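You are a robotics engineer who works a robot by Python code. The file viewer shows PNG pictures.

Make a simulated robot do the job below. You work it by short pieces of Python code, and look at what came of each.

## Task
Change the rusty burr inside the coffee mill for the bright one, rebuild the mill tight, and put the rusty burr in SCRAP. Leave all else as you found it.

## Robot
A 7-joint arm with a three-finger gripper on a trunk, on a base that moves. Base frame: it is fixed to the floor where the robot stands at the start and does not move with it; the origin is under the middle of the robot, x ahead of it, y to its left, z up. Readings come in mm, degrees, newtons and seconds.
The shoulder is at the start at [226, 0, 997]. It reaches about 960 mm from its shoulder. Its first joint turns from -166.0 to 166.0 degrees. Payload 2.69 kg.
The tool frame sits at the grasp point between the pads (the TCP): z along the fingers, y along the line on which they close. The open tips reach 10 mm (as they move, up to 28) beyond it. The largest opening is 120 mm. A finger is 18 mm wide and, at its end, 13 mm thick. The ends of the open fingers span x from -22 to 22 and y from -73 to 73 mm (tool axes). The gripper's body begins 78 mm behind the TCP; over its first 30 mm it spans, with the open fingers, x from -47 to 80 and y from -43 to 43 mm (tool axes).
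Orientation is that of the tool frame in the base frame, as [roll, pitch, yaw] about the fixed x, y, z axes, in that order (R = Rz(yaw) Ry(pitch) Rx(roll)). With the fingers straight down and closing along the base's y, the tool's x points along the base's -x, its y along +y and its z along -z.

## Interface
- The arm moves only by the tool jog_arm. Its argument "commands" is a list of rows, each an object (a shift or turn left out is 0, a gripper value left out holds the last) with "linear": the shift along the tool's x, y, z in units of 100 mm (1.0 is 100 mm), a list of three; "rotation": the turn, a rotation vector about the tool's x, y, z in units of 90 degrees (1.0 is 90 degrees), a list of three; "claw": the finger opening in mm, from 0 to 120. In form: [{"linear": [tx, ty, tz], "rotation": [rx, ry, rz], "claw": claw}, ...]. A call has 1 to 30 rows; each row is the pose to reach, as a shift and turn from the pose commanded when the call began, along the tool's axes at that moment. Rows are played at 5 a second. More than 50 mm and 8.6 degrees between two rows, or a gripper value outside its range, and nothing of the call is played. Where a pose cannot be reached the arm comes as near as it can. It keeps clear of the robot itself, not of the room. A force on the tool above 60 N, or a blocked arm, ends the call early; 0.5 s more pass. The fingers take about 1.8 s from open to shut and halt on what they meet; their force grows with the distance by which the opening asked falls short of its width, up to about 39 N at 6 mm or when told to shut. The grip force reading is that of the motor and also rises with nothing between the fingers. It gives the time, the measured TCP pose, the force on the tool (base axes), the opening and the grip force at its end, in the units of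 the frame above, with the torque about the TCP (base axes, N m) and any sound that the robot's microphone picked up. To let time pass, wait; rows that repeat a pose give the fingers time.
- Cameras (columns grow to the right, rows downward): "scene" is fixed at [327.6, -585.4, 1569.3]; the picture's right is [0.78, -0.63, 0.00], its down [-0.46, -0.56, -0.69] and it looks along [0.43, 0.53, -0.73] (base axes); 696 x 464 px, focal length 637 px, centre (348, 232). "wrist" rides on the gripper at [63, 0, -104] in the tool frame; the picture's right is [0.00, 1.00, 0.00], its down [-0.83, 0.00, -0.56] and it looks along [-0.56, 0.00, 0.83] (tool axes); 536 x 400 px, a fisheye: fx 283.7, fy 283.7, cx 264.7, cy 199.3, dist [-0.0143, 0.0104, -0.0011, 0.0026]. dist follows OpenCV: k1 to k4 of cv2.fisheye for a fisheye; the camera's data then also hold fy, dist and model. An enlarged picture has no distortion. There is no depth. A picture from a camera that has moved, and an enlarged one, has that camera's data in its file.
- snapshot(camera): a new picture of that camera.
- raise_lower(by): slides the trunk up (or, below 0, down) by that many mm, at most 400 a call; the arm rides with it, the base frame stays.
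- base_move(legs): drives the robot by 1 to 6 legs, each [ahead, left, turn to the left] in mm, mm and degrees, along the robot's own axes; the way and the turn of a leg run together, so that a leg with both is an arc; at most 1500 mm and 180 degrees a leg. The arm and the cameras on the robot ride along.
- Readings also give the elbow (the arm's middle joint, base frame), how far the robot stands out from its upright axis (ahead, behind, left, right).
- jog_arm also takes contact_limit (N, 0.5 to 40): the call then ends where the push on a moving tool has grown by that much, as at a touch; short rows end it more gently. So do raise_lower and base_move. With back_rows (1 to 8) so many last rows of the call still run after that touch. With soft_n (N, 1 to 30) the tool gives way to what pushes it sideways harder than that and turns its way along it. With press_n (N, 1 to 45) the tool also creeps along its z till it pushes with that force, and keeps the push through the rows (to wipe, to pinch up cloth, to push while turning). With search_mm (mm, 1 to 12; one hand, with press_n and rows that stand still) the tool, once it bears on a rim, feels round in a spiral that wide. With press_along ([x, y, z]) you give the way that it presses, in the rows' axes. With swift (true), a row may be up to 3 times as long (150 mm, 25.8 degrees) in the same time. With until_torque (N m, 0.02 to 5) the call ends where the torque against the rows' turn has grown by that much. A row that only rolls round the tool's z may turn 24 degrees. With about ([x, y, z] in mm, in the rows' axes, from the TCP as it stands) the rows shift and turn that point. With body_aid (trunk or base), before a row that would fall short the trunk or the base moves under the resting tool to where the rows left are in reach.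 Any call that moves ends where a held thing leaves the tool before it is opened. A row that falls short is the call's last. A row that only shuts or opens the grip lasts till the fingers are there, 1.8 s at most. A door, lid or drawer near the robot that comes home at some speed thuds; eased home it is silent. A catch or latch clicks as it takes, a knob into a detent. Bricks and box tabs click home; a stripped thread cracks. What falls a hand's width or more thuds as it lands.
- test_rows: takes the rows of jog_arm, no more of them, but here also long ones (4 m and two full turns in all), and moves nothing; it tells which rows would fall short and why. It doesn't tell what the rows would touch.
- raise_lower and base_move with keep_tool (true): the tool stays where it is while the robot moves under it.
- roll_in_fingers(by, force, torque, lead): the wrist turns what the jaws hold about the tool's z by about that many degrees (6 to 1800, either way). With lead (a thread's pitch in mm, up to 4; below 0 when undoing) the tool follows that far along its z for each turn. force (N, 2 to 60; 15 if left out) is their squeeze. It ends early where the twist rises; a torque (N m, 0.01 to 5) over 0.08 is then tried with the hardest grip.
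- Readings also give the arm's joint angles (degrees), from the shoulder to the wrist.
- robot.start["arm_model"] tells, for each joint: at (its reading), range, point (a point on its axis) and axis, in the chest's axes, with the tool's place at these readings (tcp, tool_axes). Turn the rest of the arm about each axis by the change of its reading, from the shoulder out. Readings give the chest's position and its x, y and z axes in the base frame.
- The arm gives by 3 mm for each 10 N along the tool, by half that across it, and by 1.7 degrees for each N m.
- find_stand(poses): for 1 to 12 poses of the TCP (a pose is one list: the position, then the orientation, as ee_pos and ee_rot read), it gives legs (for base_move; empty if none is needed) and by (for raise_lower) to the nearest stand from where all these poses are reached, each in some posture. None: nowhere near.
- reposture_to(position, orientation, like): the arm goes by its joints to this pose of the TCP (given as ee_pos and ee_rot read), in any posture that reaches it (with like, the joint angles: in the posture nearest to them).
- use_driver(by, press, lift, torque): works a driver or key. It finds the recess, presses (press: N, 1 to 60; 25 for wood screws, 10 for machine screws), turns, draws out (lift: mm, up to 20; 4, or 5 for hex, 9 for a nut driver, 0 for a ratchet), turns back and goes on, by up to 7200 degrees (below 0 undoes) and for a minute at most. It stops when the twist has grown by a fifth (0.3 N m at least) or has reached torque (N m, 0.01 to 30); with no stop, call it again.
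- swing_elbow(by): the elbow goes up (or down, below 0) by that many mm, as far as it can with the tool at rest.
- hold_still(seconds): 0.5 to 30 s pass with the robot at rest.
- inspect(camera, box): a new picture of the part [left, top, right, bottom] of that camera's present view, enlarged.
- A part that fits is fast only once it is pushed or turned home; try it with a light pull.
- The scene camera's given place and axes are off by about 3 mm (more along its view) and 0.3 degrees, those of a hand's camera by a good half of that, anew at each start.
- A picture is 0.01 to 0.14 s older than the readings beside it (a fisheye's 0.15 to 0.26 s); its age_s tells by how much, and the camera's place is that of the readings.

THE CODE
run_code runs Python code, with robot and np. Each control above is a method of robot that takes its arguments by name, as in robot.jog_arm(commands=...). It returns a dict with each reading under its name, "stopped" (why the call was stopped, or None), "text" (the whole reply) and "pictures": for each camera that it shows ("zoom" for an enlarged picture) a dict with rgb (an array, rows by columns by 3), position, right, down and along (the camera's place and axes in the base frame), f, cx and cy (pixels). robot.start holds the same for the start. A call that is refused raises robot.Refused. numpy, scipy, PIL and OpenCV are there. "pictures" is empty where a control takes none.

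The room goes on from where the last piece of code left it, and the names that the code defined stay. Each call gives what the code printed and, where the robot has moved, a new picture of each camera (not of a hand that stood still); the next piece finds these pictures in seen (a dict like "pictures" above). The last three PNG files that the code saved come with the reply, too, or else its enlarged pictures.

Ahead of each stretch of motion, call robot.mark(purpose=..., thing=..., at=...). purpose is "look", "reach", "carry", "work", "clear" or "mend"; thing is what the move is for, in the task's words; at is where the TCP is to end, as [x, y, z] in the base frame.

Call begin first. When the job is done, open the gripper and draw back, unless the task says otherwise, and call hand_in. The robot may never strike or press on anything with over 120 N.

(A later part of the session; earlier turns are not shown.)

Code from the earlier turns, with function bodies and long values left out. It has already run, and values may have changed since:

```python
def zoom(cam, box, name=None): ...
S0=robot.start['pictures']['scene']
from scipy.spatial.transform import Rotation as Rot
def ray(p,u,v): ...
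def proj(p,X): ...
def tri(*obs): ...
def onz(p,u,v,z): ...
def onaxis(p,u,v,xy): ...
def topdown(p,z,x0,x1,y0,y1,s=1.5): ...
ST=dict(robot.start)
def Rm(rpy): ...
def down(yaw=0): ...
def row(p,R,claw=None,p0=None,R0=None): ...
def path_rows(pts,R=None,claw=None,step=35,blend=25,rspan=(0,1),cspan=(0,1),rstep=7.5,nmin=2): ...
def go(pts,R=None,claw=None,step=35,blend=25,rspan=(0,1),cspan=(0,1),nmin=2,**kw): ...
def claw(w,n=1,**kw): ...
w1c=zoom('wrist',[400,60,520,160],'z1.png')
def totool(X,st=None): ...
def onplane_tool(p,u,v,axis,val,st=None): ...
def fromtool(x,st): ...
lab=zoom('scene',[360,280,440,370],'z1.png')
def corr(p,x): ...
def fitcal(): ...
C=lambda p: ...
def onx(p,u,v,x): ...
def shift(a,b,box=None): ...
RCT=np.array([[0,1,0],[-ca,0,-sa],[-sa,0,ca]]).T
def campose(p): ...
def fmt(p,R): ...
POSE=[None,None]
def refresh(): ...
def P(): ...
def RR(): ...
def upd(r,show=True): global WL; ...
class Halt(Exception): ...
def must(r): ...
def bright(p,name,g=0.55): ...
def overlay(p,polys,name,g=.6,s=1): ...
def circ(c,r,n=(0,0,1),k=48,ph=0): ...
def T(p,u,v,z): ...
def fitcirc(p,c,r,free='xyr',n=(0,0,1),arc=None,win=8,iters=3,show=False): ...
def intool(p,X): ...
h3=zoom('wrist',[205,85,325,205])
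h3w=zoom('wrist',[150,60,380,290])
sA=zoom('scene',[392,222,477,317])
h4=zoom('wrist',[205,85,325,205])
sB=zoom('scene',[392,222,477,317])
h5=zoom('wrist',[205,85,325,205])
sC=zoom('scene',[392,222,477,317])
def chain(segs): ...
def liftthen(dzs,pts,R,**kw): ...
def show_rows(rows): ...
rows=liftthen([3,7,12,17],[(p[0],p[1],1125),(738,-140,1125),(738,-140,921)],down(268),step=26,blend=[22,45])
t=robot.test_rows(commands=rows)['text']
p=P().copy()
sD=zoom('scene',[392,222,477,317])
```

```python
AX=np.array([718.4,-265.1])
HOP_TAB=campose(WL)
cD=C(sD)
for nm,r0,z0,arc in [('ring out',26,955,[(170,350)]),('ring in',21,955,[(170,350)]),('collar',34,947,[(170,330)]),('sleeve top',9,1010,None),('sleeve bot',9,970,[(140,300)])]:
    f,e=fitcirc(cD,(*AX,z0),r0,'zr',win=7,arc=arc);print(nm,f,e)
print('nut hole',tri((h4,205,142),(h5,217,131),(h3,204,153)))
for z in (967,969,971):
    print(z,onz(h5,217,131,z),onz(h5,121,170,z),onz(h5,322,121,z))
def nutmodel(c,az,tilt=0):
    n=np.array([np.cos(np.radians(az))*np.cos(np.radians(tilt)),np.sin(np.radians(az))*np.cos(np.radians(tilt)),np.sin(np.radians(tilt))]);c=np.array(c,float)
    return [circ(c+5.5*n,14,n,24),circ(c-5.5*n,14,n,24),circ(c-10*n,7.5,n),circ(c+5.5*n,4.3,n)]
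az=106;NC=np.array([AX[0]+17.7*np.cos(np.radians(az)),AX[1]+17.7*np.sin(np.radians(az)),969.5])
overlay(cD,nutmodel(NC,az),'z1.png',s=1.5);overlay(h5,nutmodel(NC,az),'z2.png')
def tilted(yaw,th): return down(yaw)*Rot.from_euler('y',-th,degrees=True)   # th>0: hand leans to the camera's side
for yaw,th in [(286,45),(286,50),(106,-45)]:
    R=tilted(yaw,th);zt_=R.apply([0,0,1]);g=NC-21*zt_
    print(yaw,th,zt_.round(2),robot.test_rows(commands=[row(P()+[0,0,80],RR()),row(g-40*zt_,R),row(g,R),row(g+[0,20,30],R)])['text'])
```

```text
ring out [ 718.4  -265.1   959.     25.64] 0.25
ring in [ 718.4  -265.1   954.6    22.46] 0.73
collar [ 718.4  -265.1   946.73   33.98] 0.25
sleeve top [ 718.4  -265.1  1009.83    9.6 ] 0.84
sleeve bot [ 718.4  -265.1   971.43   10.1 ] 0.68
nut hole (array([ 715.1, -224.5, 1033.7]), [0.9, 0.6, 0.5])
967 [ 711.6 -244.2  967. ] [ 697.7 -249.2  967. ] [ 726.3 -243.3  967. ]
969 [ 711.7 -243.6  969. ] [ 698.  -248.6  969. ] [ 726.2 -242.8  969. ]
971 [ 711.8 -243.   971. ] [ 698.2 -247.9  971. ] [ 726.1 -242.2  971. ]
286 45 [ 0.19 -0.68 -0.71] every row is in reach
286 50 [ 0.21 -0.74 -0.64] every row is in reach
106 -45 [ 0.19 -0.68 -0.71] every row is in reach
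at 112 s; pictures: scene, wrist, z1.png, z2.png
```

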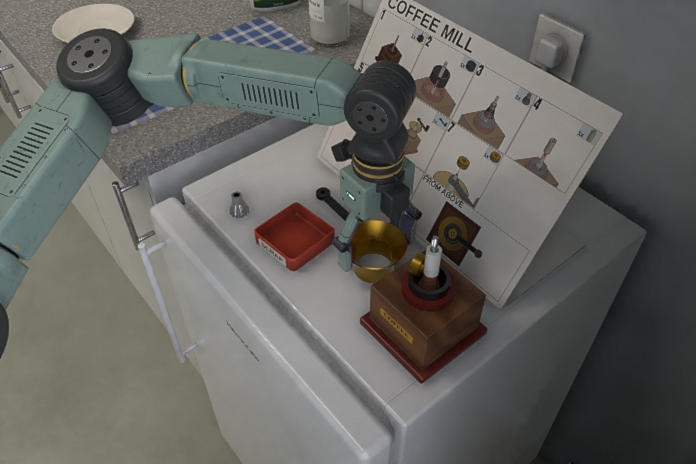

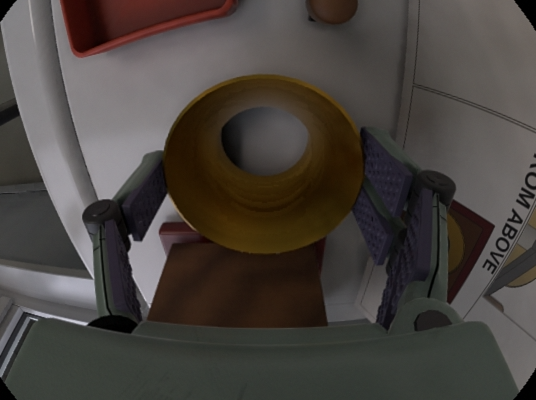

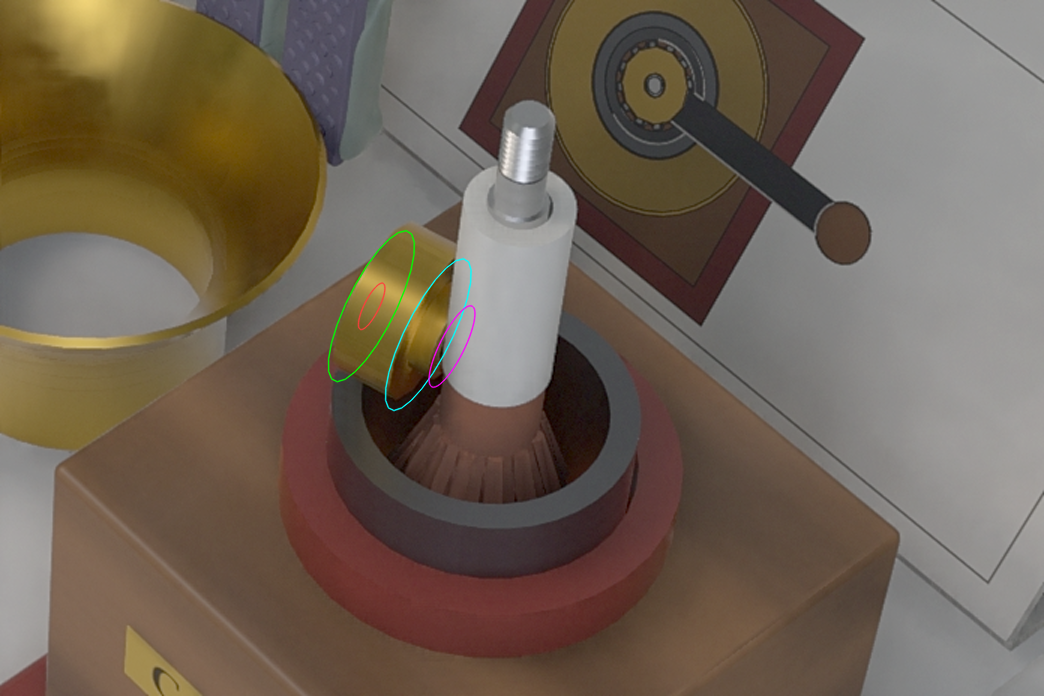

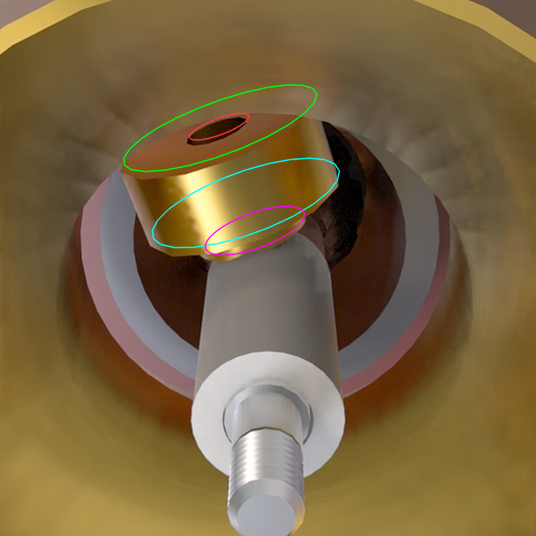

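```python
NC=np.array([AX[0]+17.7*np.cos(np.radians(106)),AX[1]+17.7*np.sin(np.radians(106)),971.5])
Rn=tilted(286,45);g=NC-Rn.apply([-1,-0.6,22])
robot.mark(purpose='mend',thing='nut of the coffee mill',at=g.round(1).tolist())
r=must(claw(106))
p=P().copy()
rows=path_rows([p+[0,0,110],g-Rn.apply([0,0,32])],Rn,claw=42,step=25,blend=55,rspan=(.25,.95),cspan=(.33,1))
show_rows(rows);t=robot.test_rows(commands=rows)['text'];print(len(rows),t)
assert t.startswith('every')
r=must(upd(robot.jog_arm(commands=rows)))
k1=zoom('wrist',[205,70,325,190]);overlay(k1,nutmodel(NC,106)+[circ((*AX,958),26),circ((*AX,1010),9)],'z1.png',s=1.5)
sE=zoom('scene',[372,212,477,317]);bright(sE,'z2.png',.7)
```

```text
t 112.4 pos [737.6, -141.1, 909.2] rot [-179.9, 0.1, 87.8] F [0.6, -0.7, -0.3] T [0.0, -0.01, -0.02] w 105.5 g 0.0 stop None
   > mean force: [-0.01, -0.1, -0.26]
   > joints allow a turn about the tool's z of: [320.0, -30.0]
   cam-pose [ 736.76 -141.36  908.42] [-2.100e-01  4.000e-02 -9.187e+01] j [-32.7, 108.1, 85.5, 91.9, 71.5, 93.7, -148.3]
[(737, -141, 912), (737, -141, 922), (737, -141, 939), (737, -141, 956), (737, -142, 973), (735, -145, 990), (731, -154, 1004), (724, -168, 1011), (716, -184, 1012), (709, -198, 1011), (705, -207, 1009), (703, -211, 1009)]
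12 every row is in reach
t 115.1 pos [704.1, -209.8, 1009.5] rot [180.0, 44.8, 105.6] F [0.9, -0.7, 0.9] T [0.02, -0.01, -0.03] w 42.6 g 0.1 stop None
   > joints allow a turn about the tool's z of: [340.0, -20.0]
   cam-pose [ 703.61 -208.29 1007.72] [-29.12 -38.15 -70.09] j [-48.6, 97.9, 68.0, 109.7, 67.2, 63.5, -170.1]
at 115 s; pictures: scene, wrist, z1.png, z2.png
```

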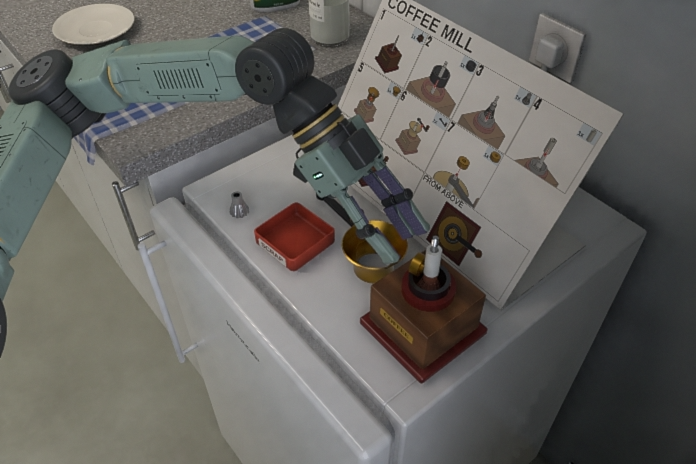

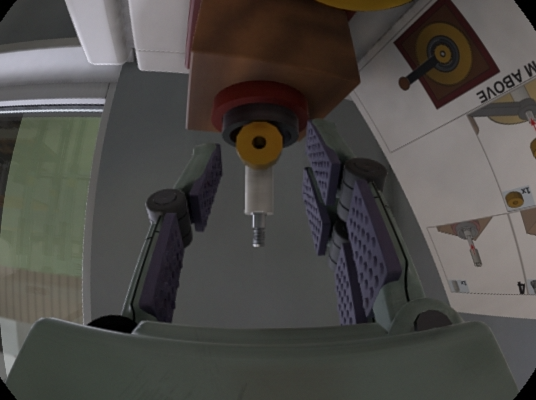

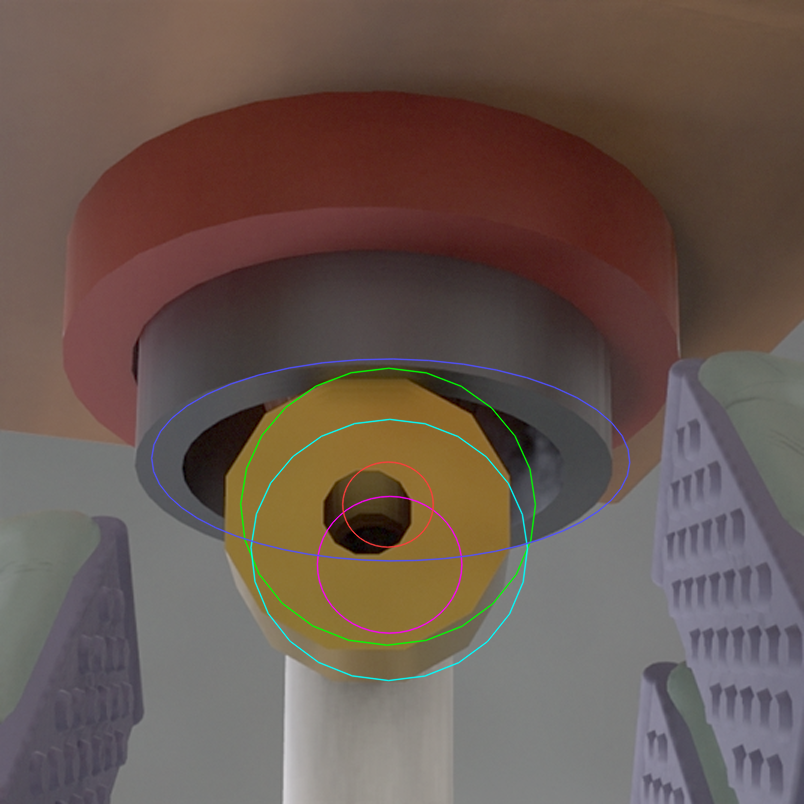

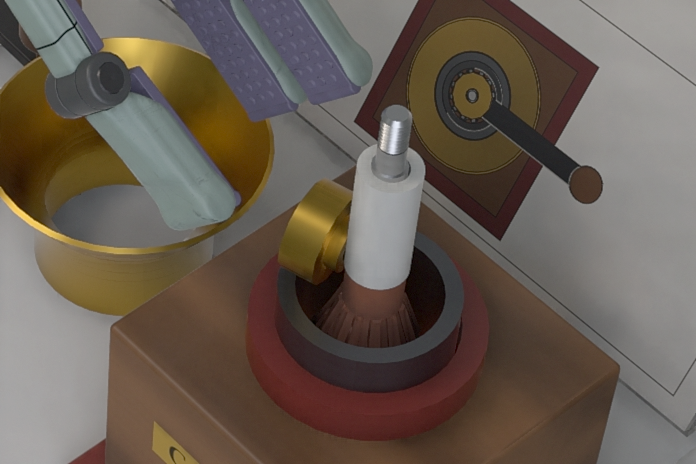

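```python
nn=np.array([np.cos(np.radians(106)),np.sin(np.radians(106)),0])
def onplane(p,u,v,X0,n):
    o,d=ray(p,u,v);return o+d*((np.array(X0)-o)@n)/(d@n)
face=onplane(k1,367.5/1.5,512/1.5,NC+5.5*nn,nn);print(face,np.linalg.norm(onplane(k1,225/1.5,512/1.5,face,nn)-onplane(k1,510/1.5,512/1.5,face,nn)))
nt=intool(k1,face-5.5*nn);print(nt)
d=nt-np.array([-0.5,-0.7,22]);print(d)
rows=[{'linear':[d[0]*a/100,d[1]*a/100,d[2]*b/100],'claw':38} for a,b in ((.6,.2),(1,.5),(1,.8),(1,1))]
t=robot.test_rows(commands=rows)['text'];print(t);assert t.startswith('every')
r=must(upd(robot.jog_arm(commands=rows,contact_limit=3)))
k2=zoom('wrist',[200,90,330,220]);overlay(k2,nutmodel(face-5.5*nn,106),'z1.png',s=1.5)
sE=zoom('scene',[372,212,477,317]);bright(sE,'z2.png',.7)
```

```text
[ 710.19032599 -243.31913923  972.35815531] 27.04946619876314
[-4.12 -3.05 53.99]
[-3.62 -2.35 31.99]
every row is in reach
t 116.8 pos [710.5, -234.7, 989.6] rot [-179.9, 44.8, 105.6] F [0.1, 0.5, -0.7] T [0.05, 0.0, 0.0] w 38.3 g 0.1 stop None
   > joints allow a turn about the tool's z of: [340.0, 0.0]
   cam-pose [ 709.14 -233.62  988.44] [-29.1  -38.07 -70.24] j [-45.6, 97.9, 71.1, 109.5, 69.8, 60.5, -171.8]
at 117 s; pictures: scene, wrist, z1.png, z2.png
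```

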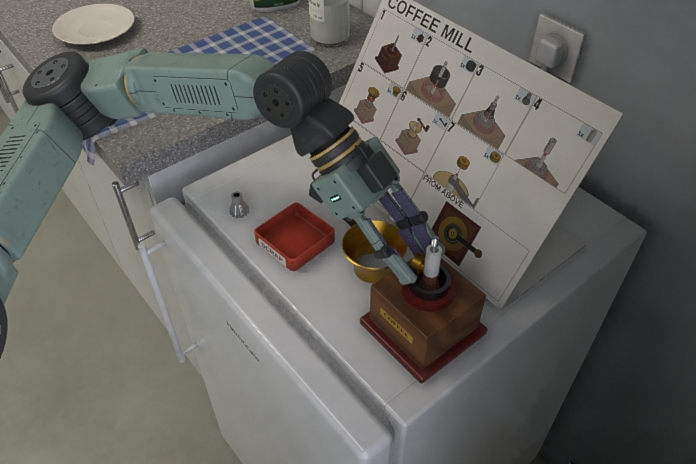

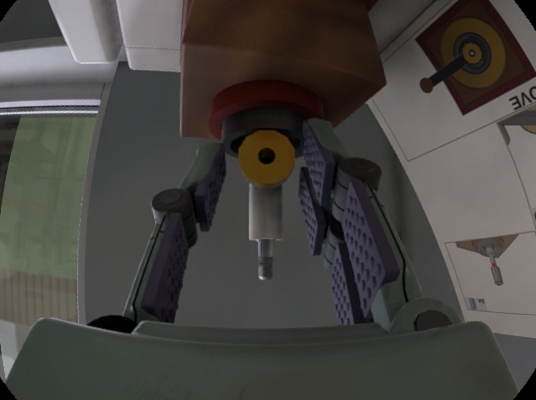

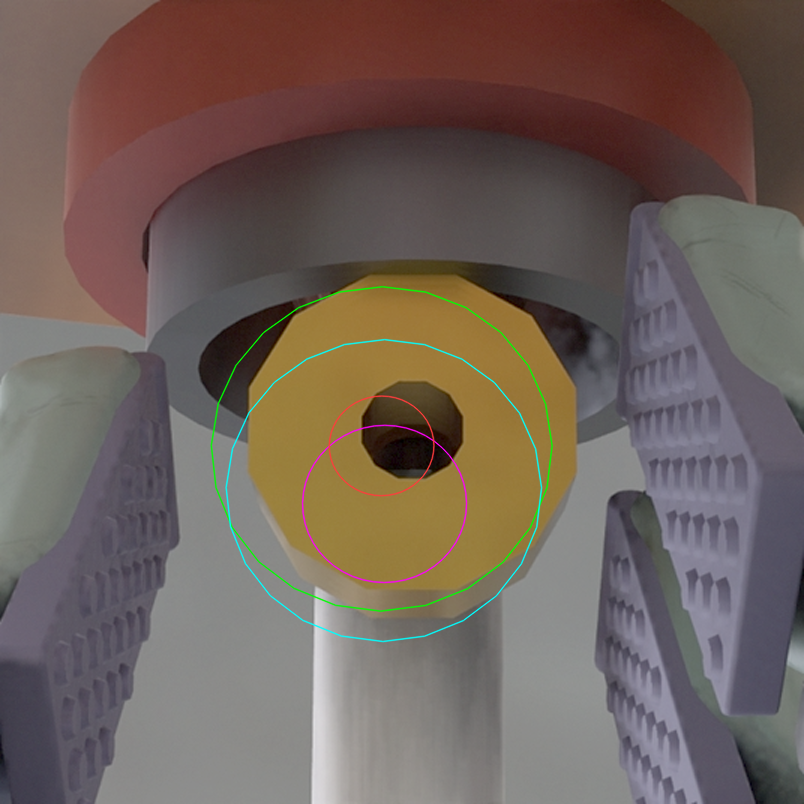

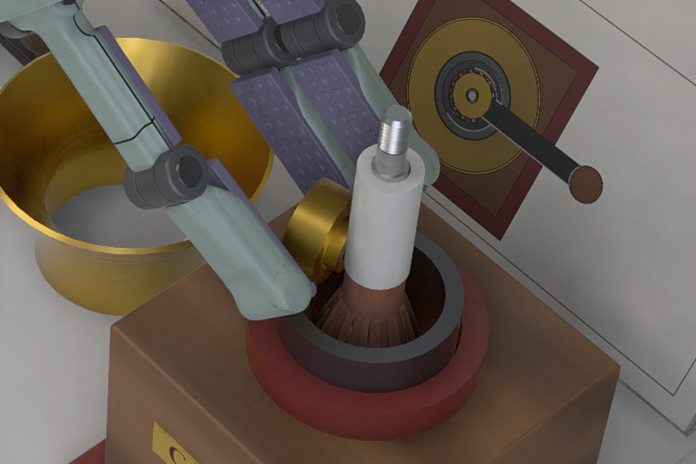

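```python
def toolcam(p):
    q=dict(p);q['position']=np.array([63,0,-104.]);q['right'],q['down'],q['along']=RCT.T;return q
tk=toolcam(k2);nt_=np.array([np.sin(np.radians(45)),0,-np.cos(np.radians(45))])
X0=np.array([3.5,0,18]);L=onplane(tk,248.5/1.5,430/1.5,X0,nt_);Rr=onplane(tk,577/1.5,430/1.5,X0,nt_)
sc=27.05/np.linalg.norm(L-Rr);fc=tk['position']+sc*((L+Rr)/2-tk['position']);nc=fc-5.5*nt_;print('nut centre in tool',nc)
d=nc-np.array([-0.5,-0.6,22]);print(d)
assert np.linalg.norm(d)<4
r=must(upd(robot.jog_arm(commands=[{'linear':(d/100).tolist(),'claw':34}],contact_limit=4)))
r=must(claw(22))
k3=zoom('wrist',[200,90,330,220]);bright(k3,'z1.png',.7)
sE=zoom('scene',[372,212,477,317]);bright(sE,'z2.png',.7)
```

```text
nut centre in tool [ 1.50097805  1.07047184 23.03503026]
[2.00097805 1.67047184 1.03503026]
t 117.6 pos [709.7, -234.1, 987.1] rot [-179.9, 44.8, 105.6] F [-0.4, 0.0, -0.4] T [0.0, 0.0, 0.0] w 34.6 g 0.1 stop None
   > joints allow a turn about the tool's z of: [340.0, 0.0]
   cam-pose [ 709.05 -233.8   985.27] [-29.17 -38.02 -70.11] j [-45.7, 97.7, 71.3, 109.5, 70.0, 60.4, -171.6]
t 118.8 pos [710.9, -234.9, 987.3] rot [180.0, 44.8, 105.6] F [-0.4, 0.3, -0.6] T [-0.01, -0.01, 0.01] w 26.8 g 22.8 stop None
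   > mean force: [0.18, 0.19, 0.34]
   > joints allow a turn about the tool's z of: [340.0, 0.0]
   cam-pose [ 709.92 -232.67  987.23] [-29.16 -38.   -70.06] j [-45.6, 97.7, 71.3, 109.4, 69.9, 60.4, -171.5]
at 119 s; pictures: scene, wrist, z1.png, z2.png
```

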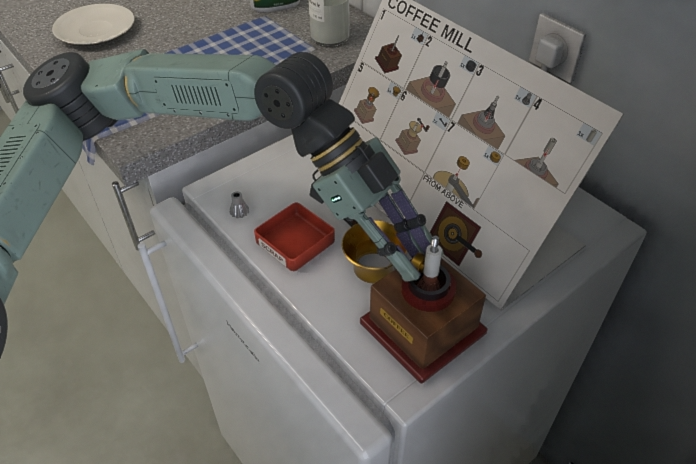

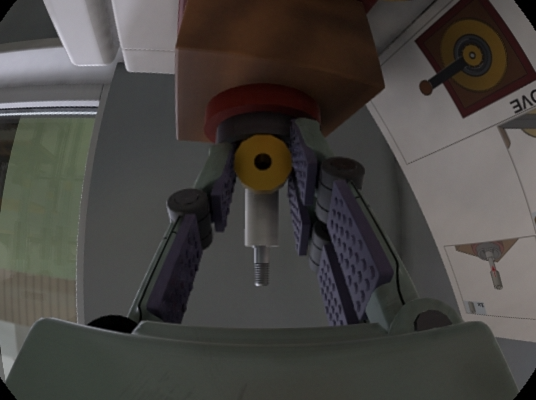

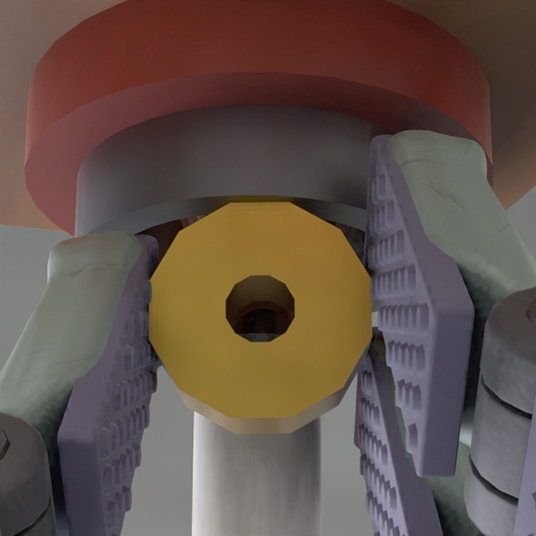

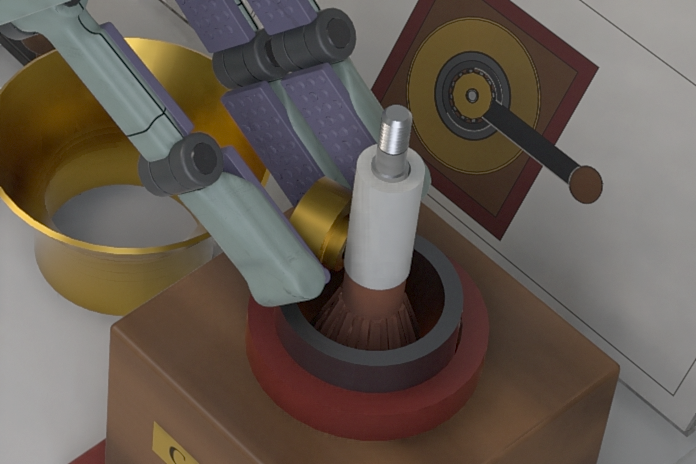

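```python
r=must(upd(robot.jog_arm(commands=[{'linear':[-a*.3/100,0,-a/100]} for a in (2,5,9,13)],contact_limit=4)))
k4=zoom('wrist',[200,90,330,220]);sh=shift(k3,k4,(190,240,330,380));print(sh)
assert np.abs(sh[0]).max()<4 and ST['width']>25
Rp=tilted(262,-25);NUT_TAB=np.array([730,85,851+13.6]);g=NUT_TAB-Rp.apply([-0.5,-0.6,22])
robot.mark(purpose='mend',thing='nut of the coffee mill',at=g.round(1).tolist())
p=P().copy()
rows=path_rows([p+[-6,35,25],(728,60,1000),g+[0,0,40],g+[0,0,10]],Rp,step=26,blend=[20,70,15],rspan=(.15,.85))
show_rows(rows);t=robot.test_rows(commands=rows)['text'];print(len(rows),t)
assert t.startswith('every')
r=must(upd(robot.jog_arm(commands=rows)))
p=P().copy()
r=go([(p[0],p[1],g[2]-5)],Rp,step=2.2,contact_limit=3)
k5=zoom('wrist',[200,90,330,220]);bright(k5,'z1.png',.7)
u,v=proj(C(S0),NUT_TAB)[0]
b=zoom('scene',[u-55,v-45,u+55,v+30],'z2.png')
```

```text
t 120.0 pos [707.3, -227.1, 999.7] rot [-179.9, 44.7, 105.6] F [0.9, -0.7, -0.7] T [-0.02, -0.01, 0.0] w 26.8 g 22.9 stop None
   > joints allow a turn about the tool's z of: [340.0, -20.0]
   cam-pose [ 707.47 -225.44  998.67] [-29.04 -38.   -70.17] j [-46.4, 98.4, 69.9, 109.1, 68.4, 61.6, -171.1]
(array([-0.1 ,  0.42], dtype=float32), 0.937)
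[(707, -222, 1002), (705, -210, 1010), (703, -189, 1021), (704, -164, 1021), (707, -139, 1019), (710, -114, 1017), (712, -89, 1014), (715, -64, 1012), (717, -39, 1009), (720, -15, 1007), (723, 10, 1004), (725, 34, 997), (727, 55, 984), (729, 68, 963), (729, 73, 938), (729, 76, 915), (729, 76, 900), (729, 76, 895)]
18 every row is in reach
t 124.0 pos [730.3, 73.7, 894.9] rot [179.7, -24.8, 82.1] F [0.0, -0.4, -0.6] T [-0.03, 0.01, 0.0] w 26.8 g 22.9 stop None
   > joints allow a turn about the tool's z of: [300.0, -40.0]
   cam-pose [730.02  73.93 893.36] [ 21.31  18.25 -95.93] j [-50.5, 112.1, 91.0, 103.0, 86.9, 101.1, -132.4]
t 126.1 pos [730.0, 73.7, 885.1] rot [179.5, -24.7, 82.2] F [0.0, 0.0, 0.9] T [-0.02, -0.04, 0.02] w 26.8 g 23.2 stop stopped in row 8: the force on the tool changed by as much as was asked; the commanded pose now lies on the row's line, as far along as the tool got
   > joints allow a turn about the tool's z of: [300.0, -40.0]
   > stopped in row 8: the force on the tool changed by as much as was asked; the commanded pose now lies on the row's line, as far along as the tool got
   cam-pose [730.05  73.95 884.37] [ 21.49  18.03 -95.89] j [-50.6, 111.6, 91.7, 103.7, 87.6, 100.4, -133.1]
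at 126 s; pictures: scene, wrist, z1.png, z2.png
```

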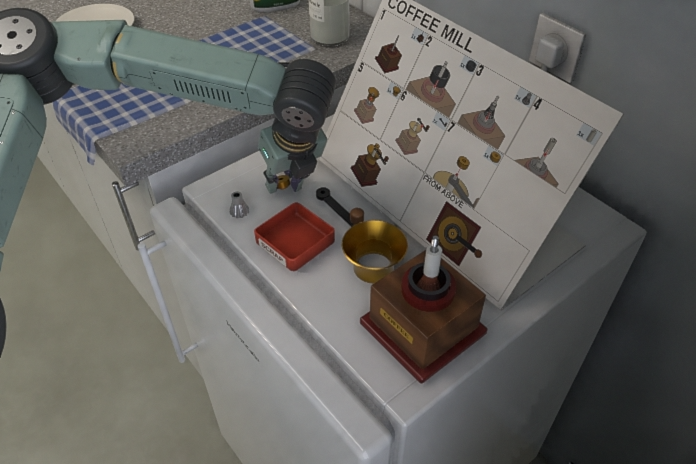

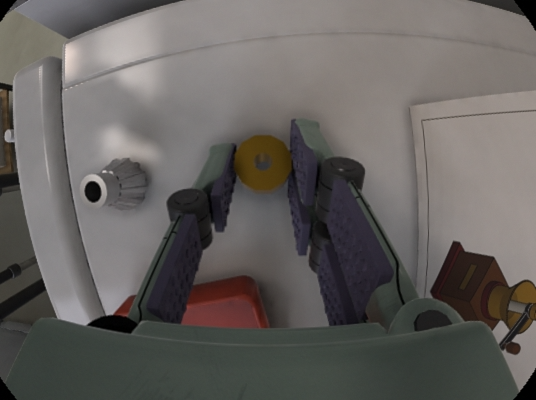

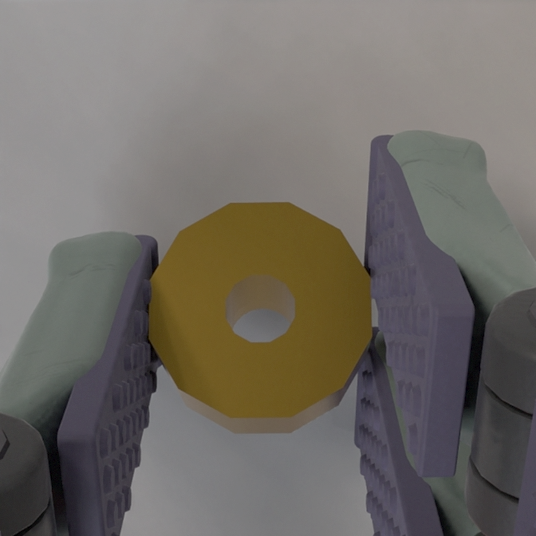

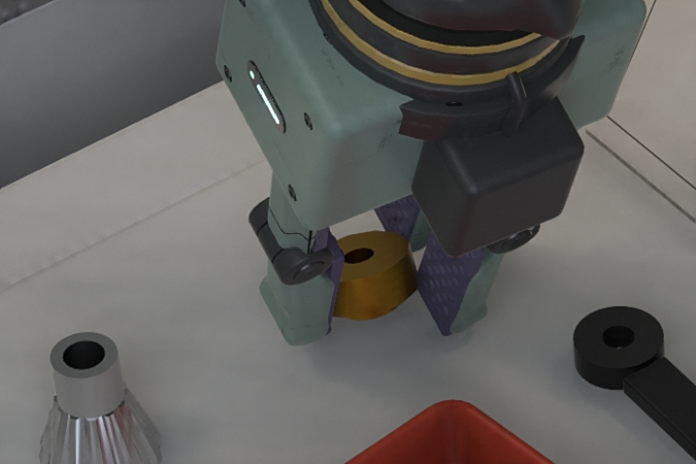

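```python
r=upd(robot.jog_arm(commands=[{'claw':31},{'claw':38}]))
k6=zoom('wrist',[200,90,330,220]);bright(k6,'z1.png',.7)
b=zoom('scene',[u-55,v-45,u+55,v+30],'z2.png')
kb=zoom('wrist',[65,135,165,235],'z3.png')
```

```text
t 127.4 pos [729.6, 74.1, 885.1] rot [179.9, -25.2, 81.6] F [-0.3, -0.1, -0.2] T [-0.01, -0.03, -0.05] w 37.6 g 0.2 stop None
   > mean force: [0.27, -0.2, 0.76]
   > joints allow a turn about the tool's z of: [300.0, -40.0]
   cam-pose [729.53  74.92 885.3 ] [ 21.62  18.42 -96.49] j [-50.6, 111.7, 91.7, 103.8, 87.6, 100.5, -132.5]
at 127 s; pictures: scene, wrist, z1.png, z2.png, z3.png
```

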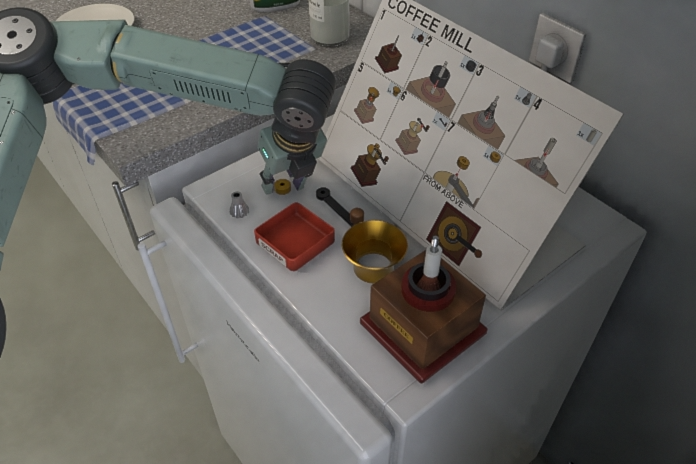

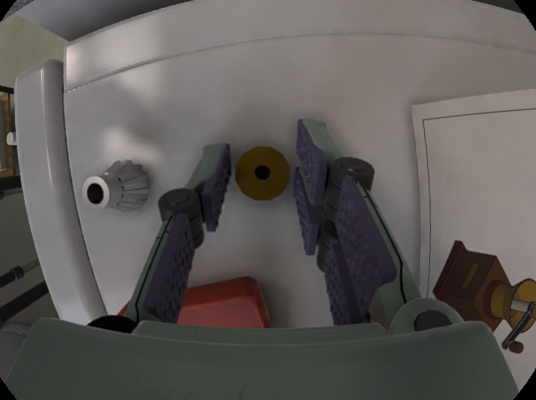

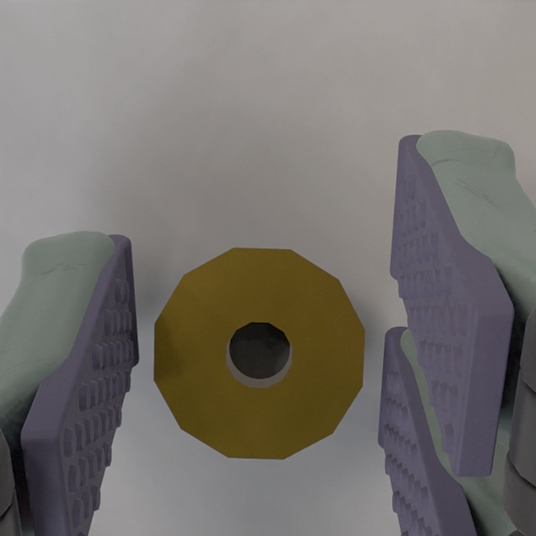

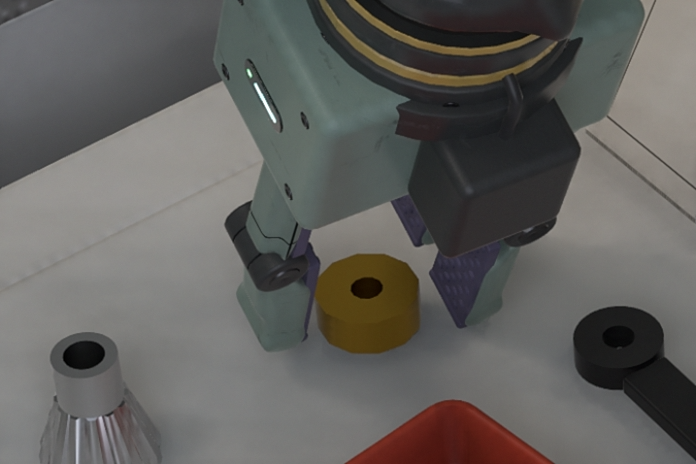

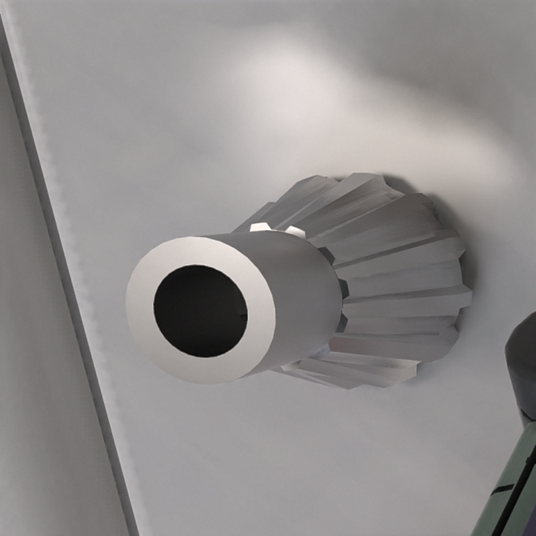

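```python
NUT_TOP=tri((k6,259,355),(C(b),367,287));print('nut top',NUT_TOP,onz(k6,259,355,866.5))
BURR_TOP=tri((kb,200.5,310.5),(C(b),84,354),(w1c,390.5,283.5));print('burr top',BURR_TOP)
f,e=fitcirc(kb,onz(kb,200.5,310.5,BURR_TOP[0][2]),8.5,'xyr');print(f,e)
f,e=fitcirc(kb,onz(kb,200.5,310.5,BURR_TOP[0][2]),5.3,'xyr');print(f,e)
robot.mark(purpose='reach',thing='sleeve on the shaft of the coffee mill',at=[718.5,-265,1006])
YW=255
p=P().copy()
rows=path_rows([p+[0,-10,190],(718.5,-265,1092),(718.5,-265,1066)],down(YW),claw=34,step=42,blend=[110,22],rspan=(.08,.7),cspan=(.2,1))
show_rows(rows);t=robot.test_rows(commands=rows)['text'];print(len(rows),t)
assert t.startswith('every')
r=must(upd(robot.jog_arm(commands=rows)))
v1=zoom('wrist',[215,80,315,180])
c0=np.array([*AX,1010]);f,e=fitcirc(v1,c0,9,'xyr',win=14,iters=4);print(f,e,intool(v1,f))
overlay(v1,[circ(f[:3],f[3]),circ((f[0],f[1],1031),3),circ((f[0],f[1],971),9),circ((f[0],f[1],958),25.5)],'z1.png',s=1.5)
```

```text
nut top (array([730.3,  78.7, 865.5]), [1.2, 1.2]) [729.3  79.4 866.5]
burr top (array([649.1,  83.5, 886.9]), [1.3, 1.2, 0.2])
[647.87  84.37 886.9    8.46] 0.08
[647.88  84.37 886.9    5.28] 0.03
[(730, 74, 893), (730, 73, 917), (730, 71, 955), (729, 67, 995), (729, 52, 1032), (728, 24, 1061), (727, -12, 1076), (726, -52, 1081), (724, -92, 1083), (723, -132, 1085), (722, -172, 1087), (720, -212, 1089), (719, -250, 1091), (719, -265, 1074), (718, -265, 1066)]
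15 every row is in reach
t 130.8 pos [718.8, -266.4, 1065.3] rot [-179.8, 0.0, 75.1] F [-0.1, 0.0, 0.3] T [-0.02, -0.02, 0.0] w 33.3 g 0.1 stop None
   > joints allow a turn about the tool's z of: [310.0, -30.0]
   cam-pose [ 718.85 -265.44 1064.43] [ 5.0000e-02  2.2000e-01 -1.0462e+02] j [-10.3, 120.6, 83.4, 67.2, 63.3, 106.9, -137.8]
[ 717.35 -264.16 1010.      8.98] 0.17 [ 0.71 -1.66 54.44]
at 131 s; pictures: scene, wrist, z1.png
```

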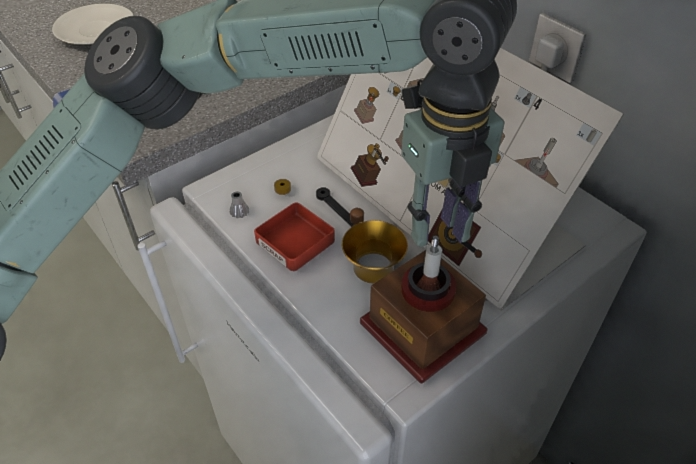

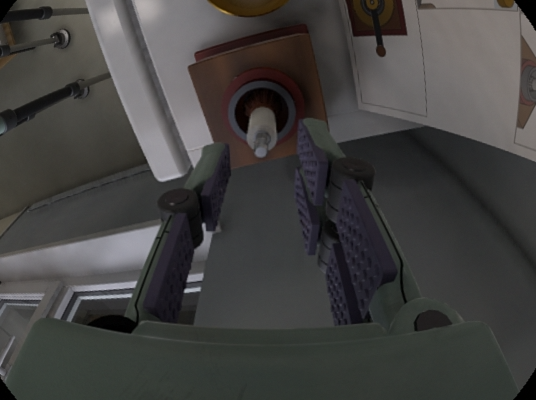

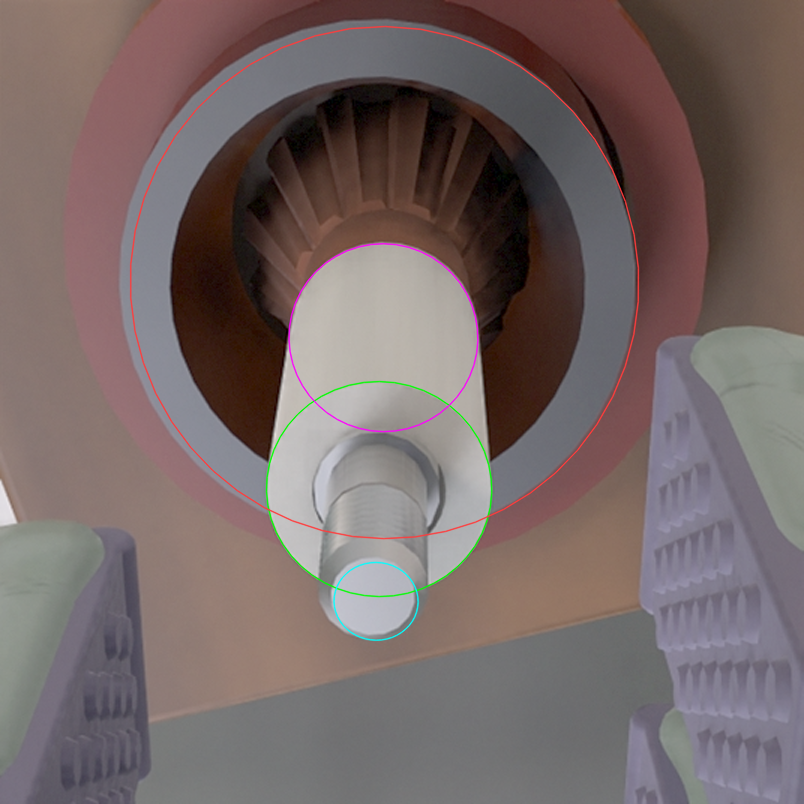

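```python
def rel(d,n=None,claw=None,step=20,rot=None,lat=.5,**kw):
    """straight step in tool axes; the sideways part is done early"""
    d=np.array(d,float);n=n or max(1,int(np.ceil(np.linalg.norm(d)*1.3/step)))
    t=np.arange(1,n+1)/n;u=.5*t+.5*(3*t*t-2*t**3);ul=np.clip(u/lat,0,1);rows=[]
    for a,b in zip(ul,u):
        w={'linear':[d[0]*a/100,d[1]*a/100,d[2]*b/100]}
        if claw is not None: w['claw']=float(claw)
        if rot is not None: w['rotation']=(np.array(rot)*a/90).tolist()
        rows.append(w)
    return upd(robot.jog_arm(commands=rows,**kw))
r=must(rel([0.7,-1.4,58.5],claw=28,step=22))
v2=zoom('wrist',[210,130,320,240]);tv=toolcam(v2)
f,e=fitcirc(tv,(0,0,-4),9,'xyz',win=22,iters=5);print(f,e)
overlay(tv,[circ(f[:3],9),circ(f[:3]+[0,0,-21],3),circ(f[:3]+[0,0,39],9)],'z1.png')
```

```text
t 132.0 pos [717.9, -265.0, 1007.2] rot [-179.9, -0.2, 75.2] F [0.4, 0.0, -1.0] T [0.01, 0.01, 0.01] w 27.6 g 0.0 stop None
   > joints allow a turn about the tool's z of: [310.0, -30.0]
   cam-pose [ 717.53 -264.64 1006.75] [-4.0000e-02  1.3000e-01 -1.0462e+02] j [-13.5, 116.0, 83.9, 75.8, 65.8, 101.6, -141.2]
[-0.65 -0.22 -2.44  9.  ] 0.25
at 132 s; pictures: scene, wrist, z1.png
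```

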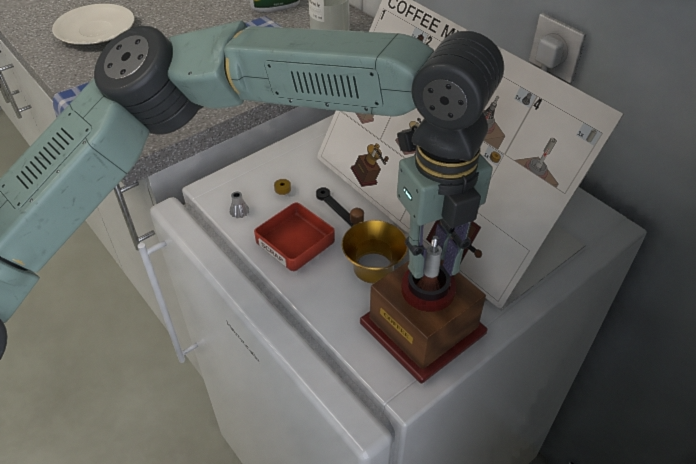

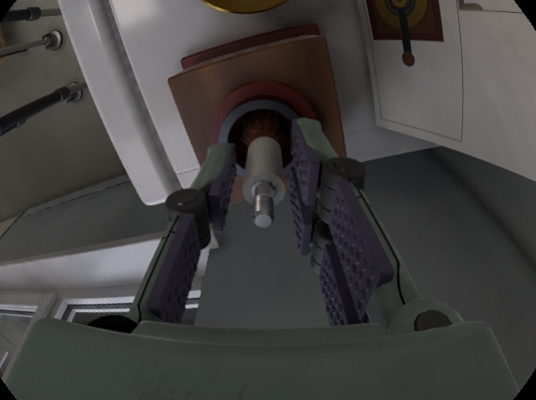

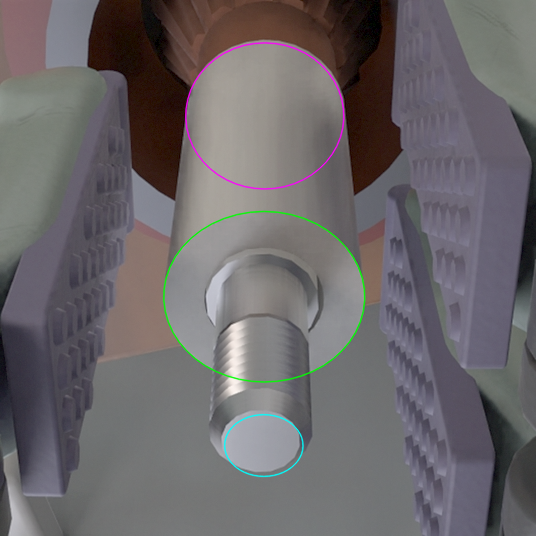

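```python
r=must(claw(12))
v3=zoom('wrist',[210,130,320,240]);tv=toolcam(v3);SL_ON=campose(v3)
f,e=fitcirc(tv,f[:3],9,'xyz',win=10,iters=4);print(f,e);SLT=f
overlay(tv,[circ(f[:3],9),circ(f[:3]+[0,0,-21],3),circ(f[:3]+[0,0,39],9)],'z1.png')
robot.mark(purpose='carry',thing='sleeve of the coffee mill',at=[645,-135,888])
r=must(rel([0,0,-76],step=9,soft_n=2))
v4=zoom('wrist',[210,110,320,220]);tv=toolcam(v4)
f,e=fitcirc(tv,f[:3],9,'xyz',win=10,iters=4);print(f,e)
overlay(tv,[circ(f[:3],9),circ(f[:3]+[0,0,39],9)],'z2.png')
sF=zoom('scene',[382,192,487,317]);bright(sF,'z3.png',.7)
def millmoved():
    s=zoom('scene',[360,280,440,370]);print('mill shift px (6 px = 1 mm)',shift(lab,s,(200,130,480,400)))
millmoved()
```

```text
t 133.2 pos [717.6, -265.0, 1007.0] rot [-179.9, -0.2, 75.2] F [0.4, 0.3, -0.3] T [-0.03, -0.01, 0.0] w 17.0 g 22.3 stop None
   > mean force: [0.06, 0.02, -0.02]
   > joints allow a turn about the tool's z of: [310.0, -30.0]
   cam-pose [ 717.32 -264.6  1006.54] [-3.0000e-02  1.5000e-01 -1.0462e+02] j [-13.6, 116.0, 83.9, 75.8, 65.8, 101.6, -141.3]
[-0.82 -0.21 -4.78  9.  ] 0.21
t 135.8 pos [718.2, -265.1, 1083.7] rot [180.0, 0.0, 75.1] F [0.2, -0.9, -0.2] T [0.0, 0.03, -0.04] w 17.0 g 22.2 stop None
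   > joints allow a turn about the tool's z of: [310.0, -30.0]
   cam-pose [ 718.41 -262.9  1082.72] [ 3.0000e-02  1.0000e-01 -1.0464e+02] j [-9.4, 121.4, 82.5, 64.6, 63.4, 109.0, -136.9]
[-0.8  -0.19 -4.88  9.  ] 0.18
mill shift px (6 px = 1 mm) (array([-0.01,  0.05], dtype=float32), 0.998)
at 136 s; pictures: scene, wrist, z1.png, z2.png, z3.png
```

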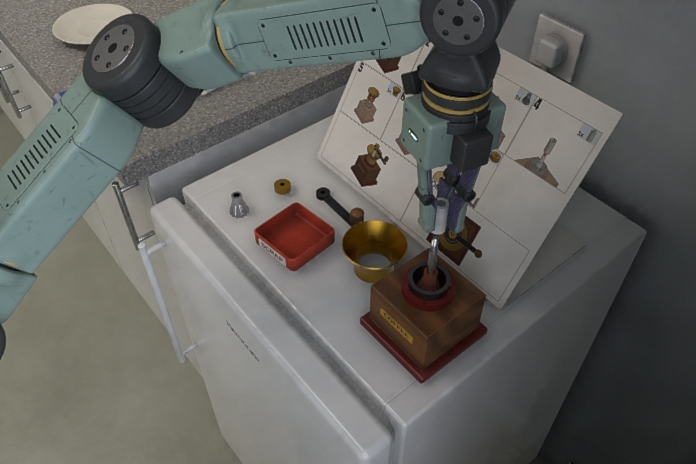

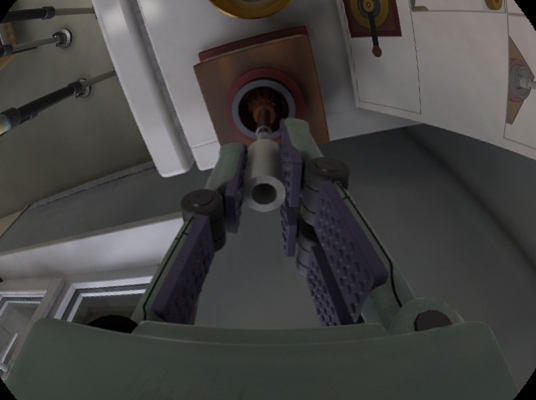

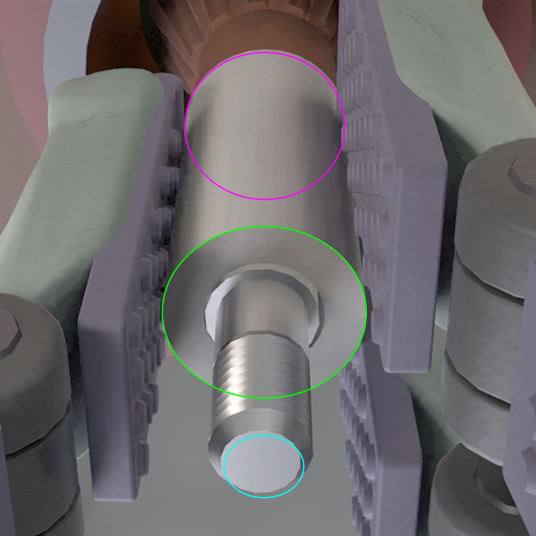

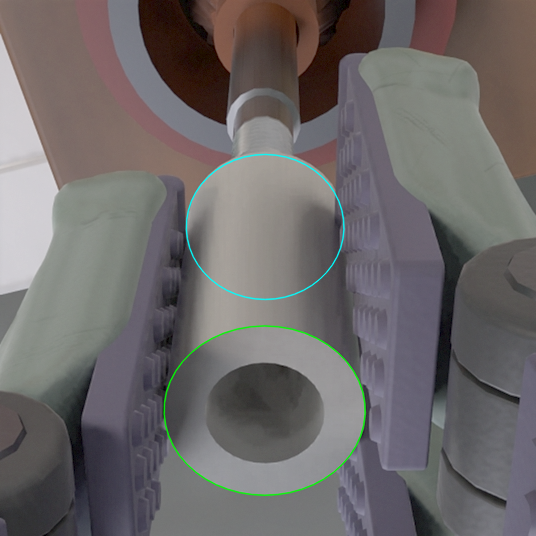

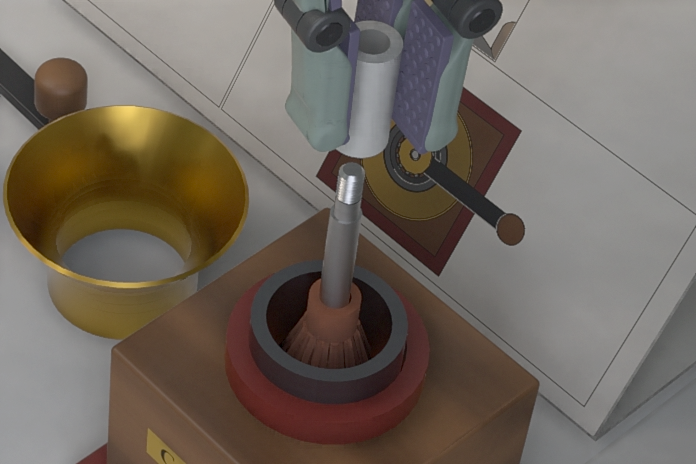

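```python
def travel(pts,R,**kw):
    rows=path_rows(pts,R,**kw);show_rows(rows);t=robot.test_rows(commands=rows)['text']
    assert t.startswith('every'),t
    return must(upd(robot.jog_arm(commands=rows)))
p=P().copy()
travel([p+[0,0,14],(641,-128,1090),(641,-128,895)],down(262),step=30,blend=[10,65],rspan=(.1,.7))
p=P().copy()
r=go([(p[0],p[1],880)],down(262),step=2.2,contact_limit=3)
u,v=proj(C(S0),[641,-128,880])[0]
b=zoom('scene',[u-55,v-45,u+55,v+35],'z2.png')
v5=zoom('wrist',[210,110,320,220]);f,e=fitcirc(toolcam(v5),SLT[:3],9,'xyz',win=10,iters=4);print(f,e)
```

```text
[(718, -263, 1089), (712, -252, 1096), (698, -228, 1095), (683, -202, 1094), (669, -177, 1092), (655, -152, 1084), (645, -135, 1063), (641, -128, 1035), (641, -128, 1005), (641, -128, 976), (641, -128, 946), (641, -128, 919), (641, -128, 901), (641, -128, 895)]
t 139.1 pos [641.5, -129.2, 894.8] rot [-179.9, 0.0, 81.6] F [0.0, 0.0, -0.2] T [0.0, 0.03, 0.0] w 17.0 g 21.9 stop None
   > joints allow a turn about the tool's z of: [330.0, -20.0]
   cam-pose [ 642.43 -128.48  894.22] [-8.000e-02  6.000e-02 -9.813e+01] j [-42.6, 110.1, 82.3, 113.0, 68.5, 88.9, -153.3]
t 141.2 pos [640.9, -128.8, 886.1] rot [180.0, 0.0, 81.6] F [0.1, 0.1, 0.2] T [0.01, -0.01, 0.02] w 17.0 g 22.2 stop stopped in row 8: the force on the tool changed by as much as was asked; the commanded pose now lies on the row's line, as far along as the tool got
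   > joints allow a turn about the tool's z of: [330.0, -20.0]
   > stopped in row 8: the force on the tool changed by as much as was asked; the commanded pose now lies on the row's line, as far along as the tool got
   cam-pose [ 641.37 -128.4   884.91] [-0.000e+00 -2.000e-02 -9.808e+01] j [-42.6, 109.7, 83.1, 113.6, 69.3, 88.2, -153.4]
[-0.81 -0.16 -4.91  9.  ] 0.24
at 141 s; pictures: scene, wrist, z2.png
```

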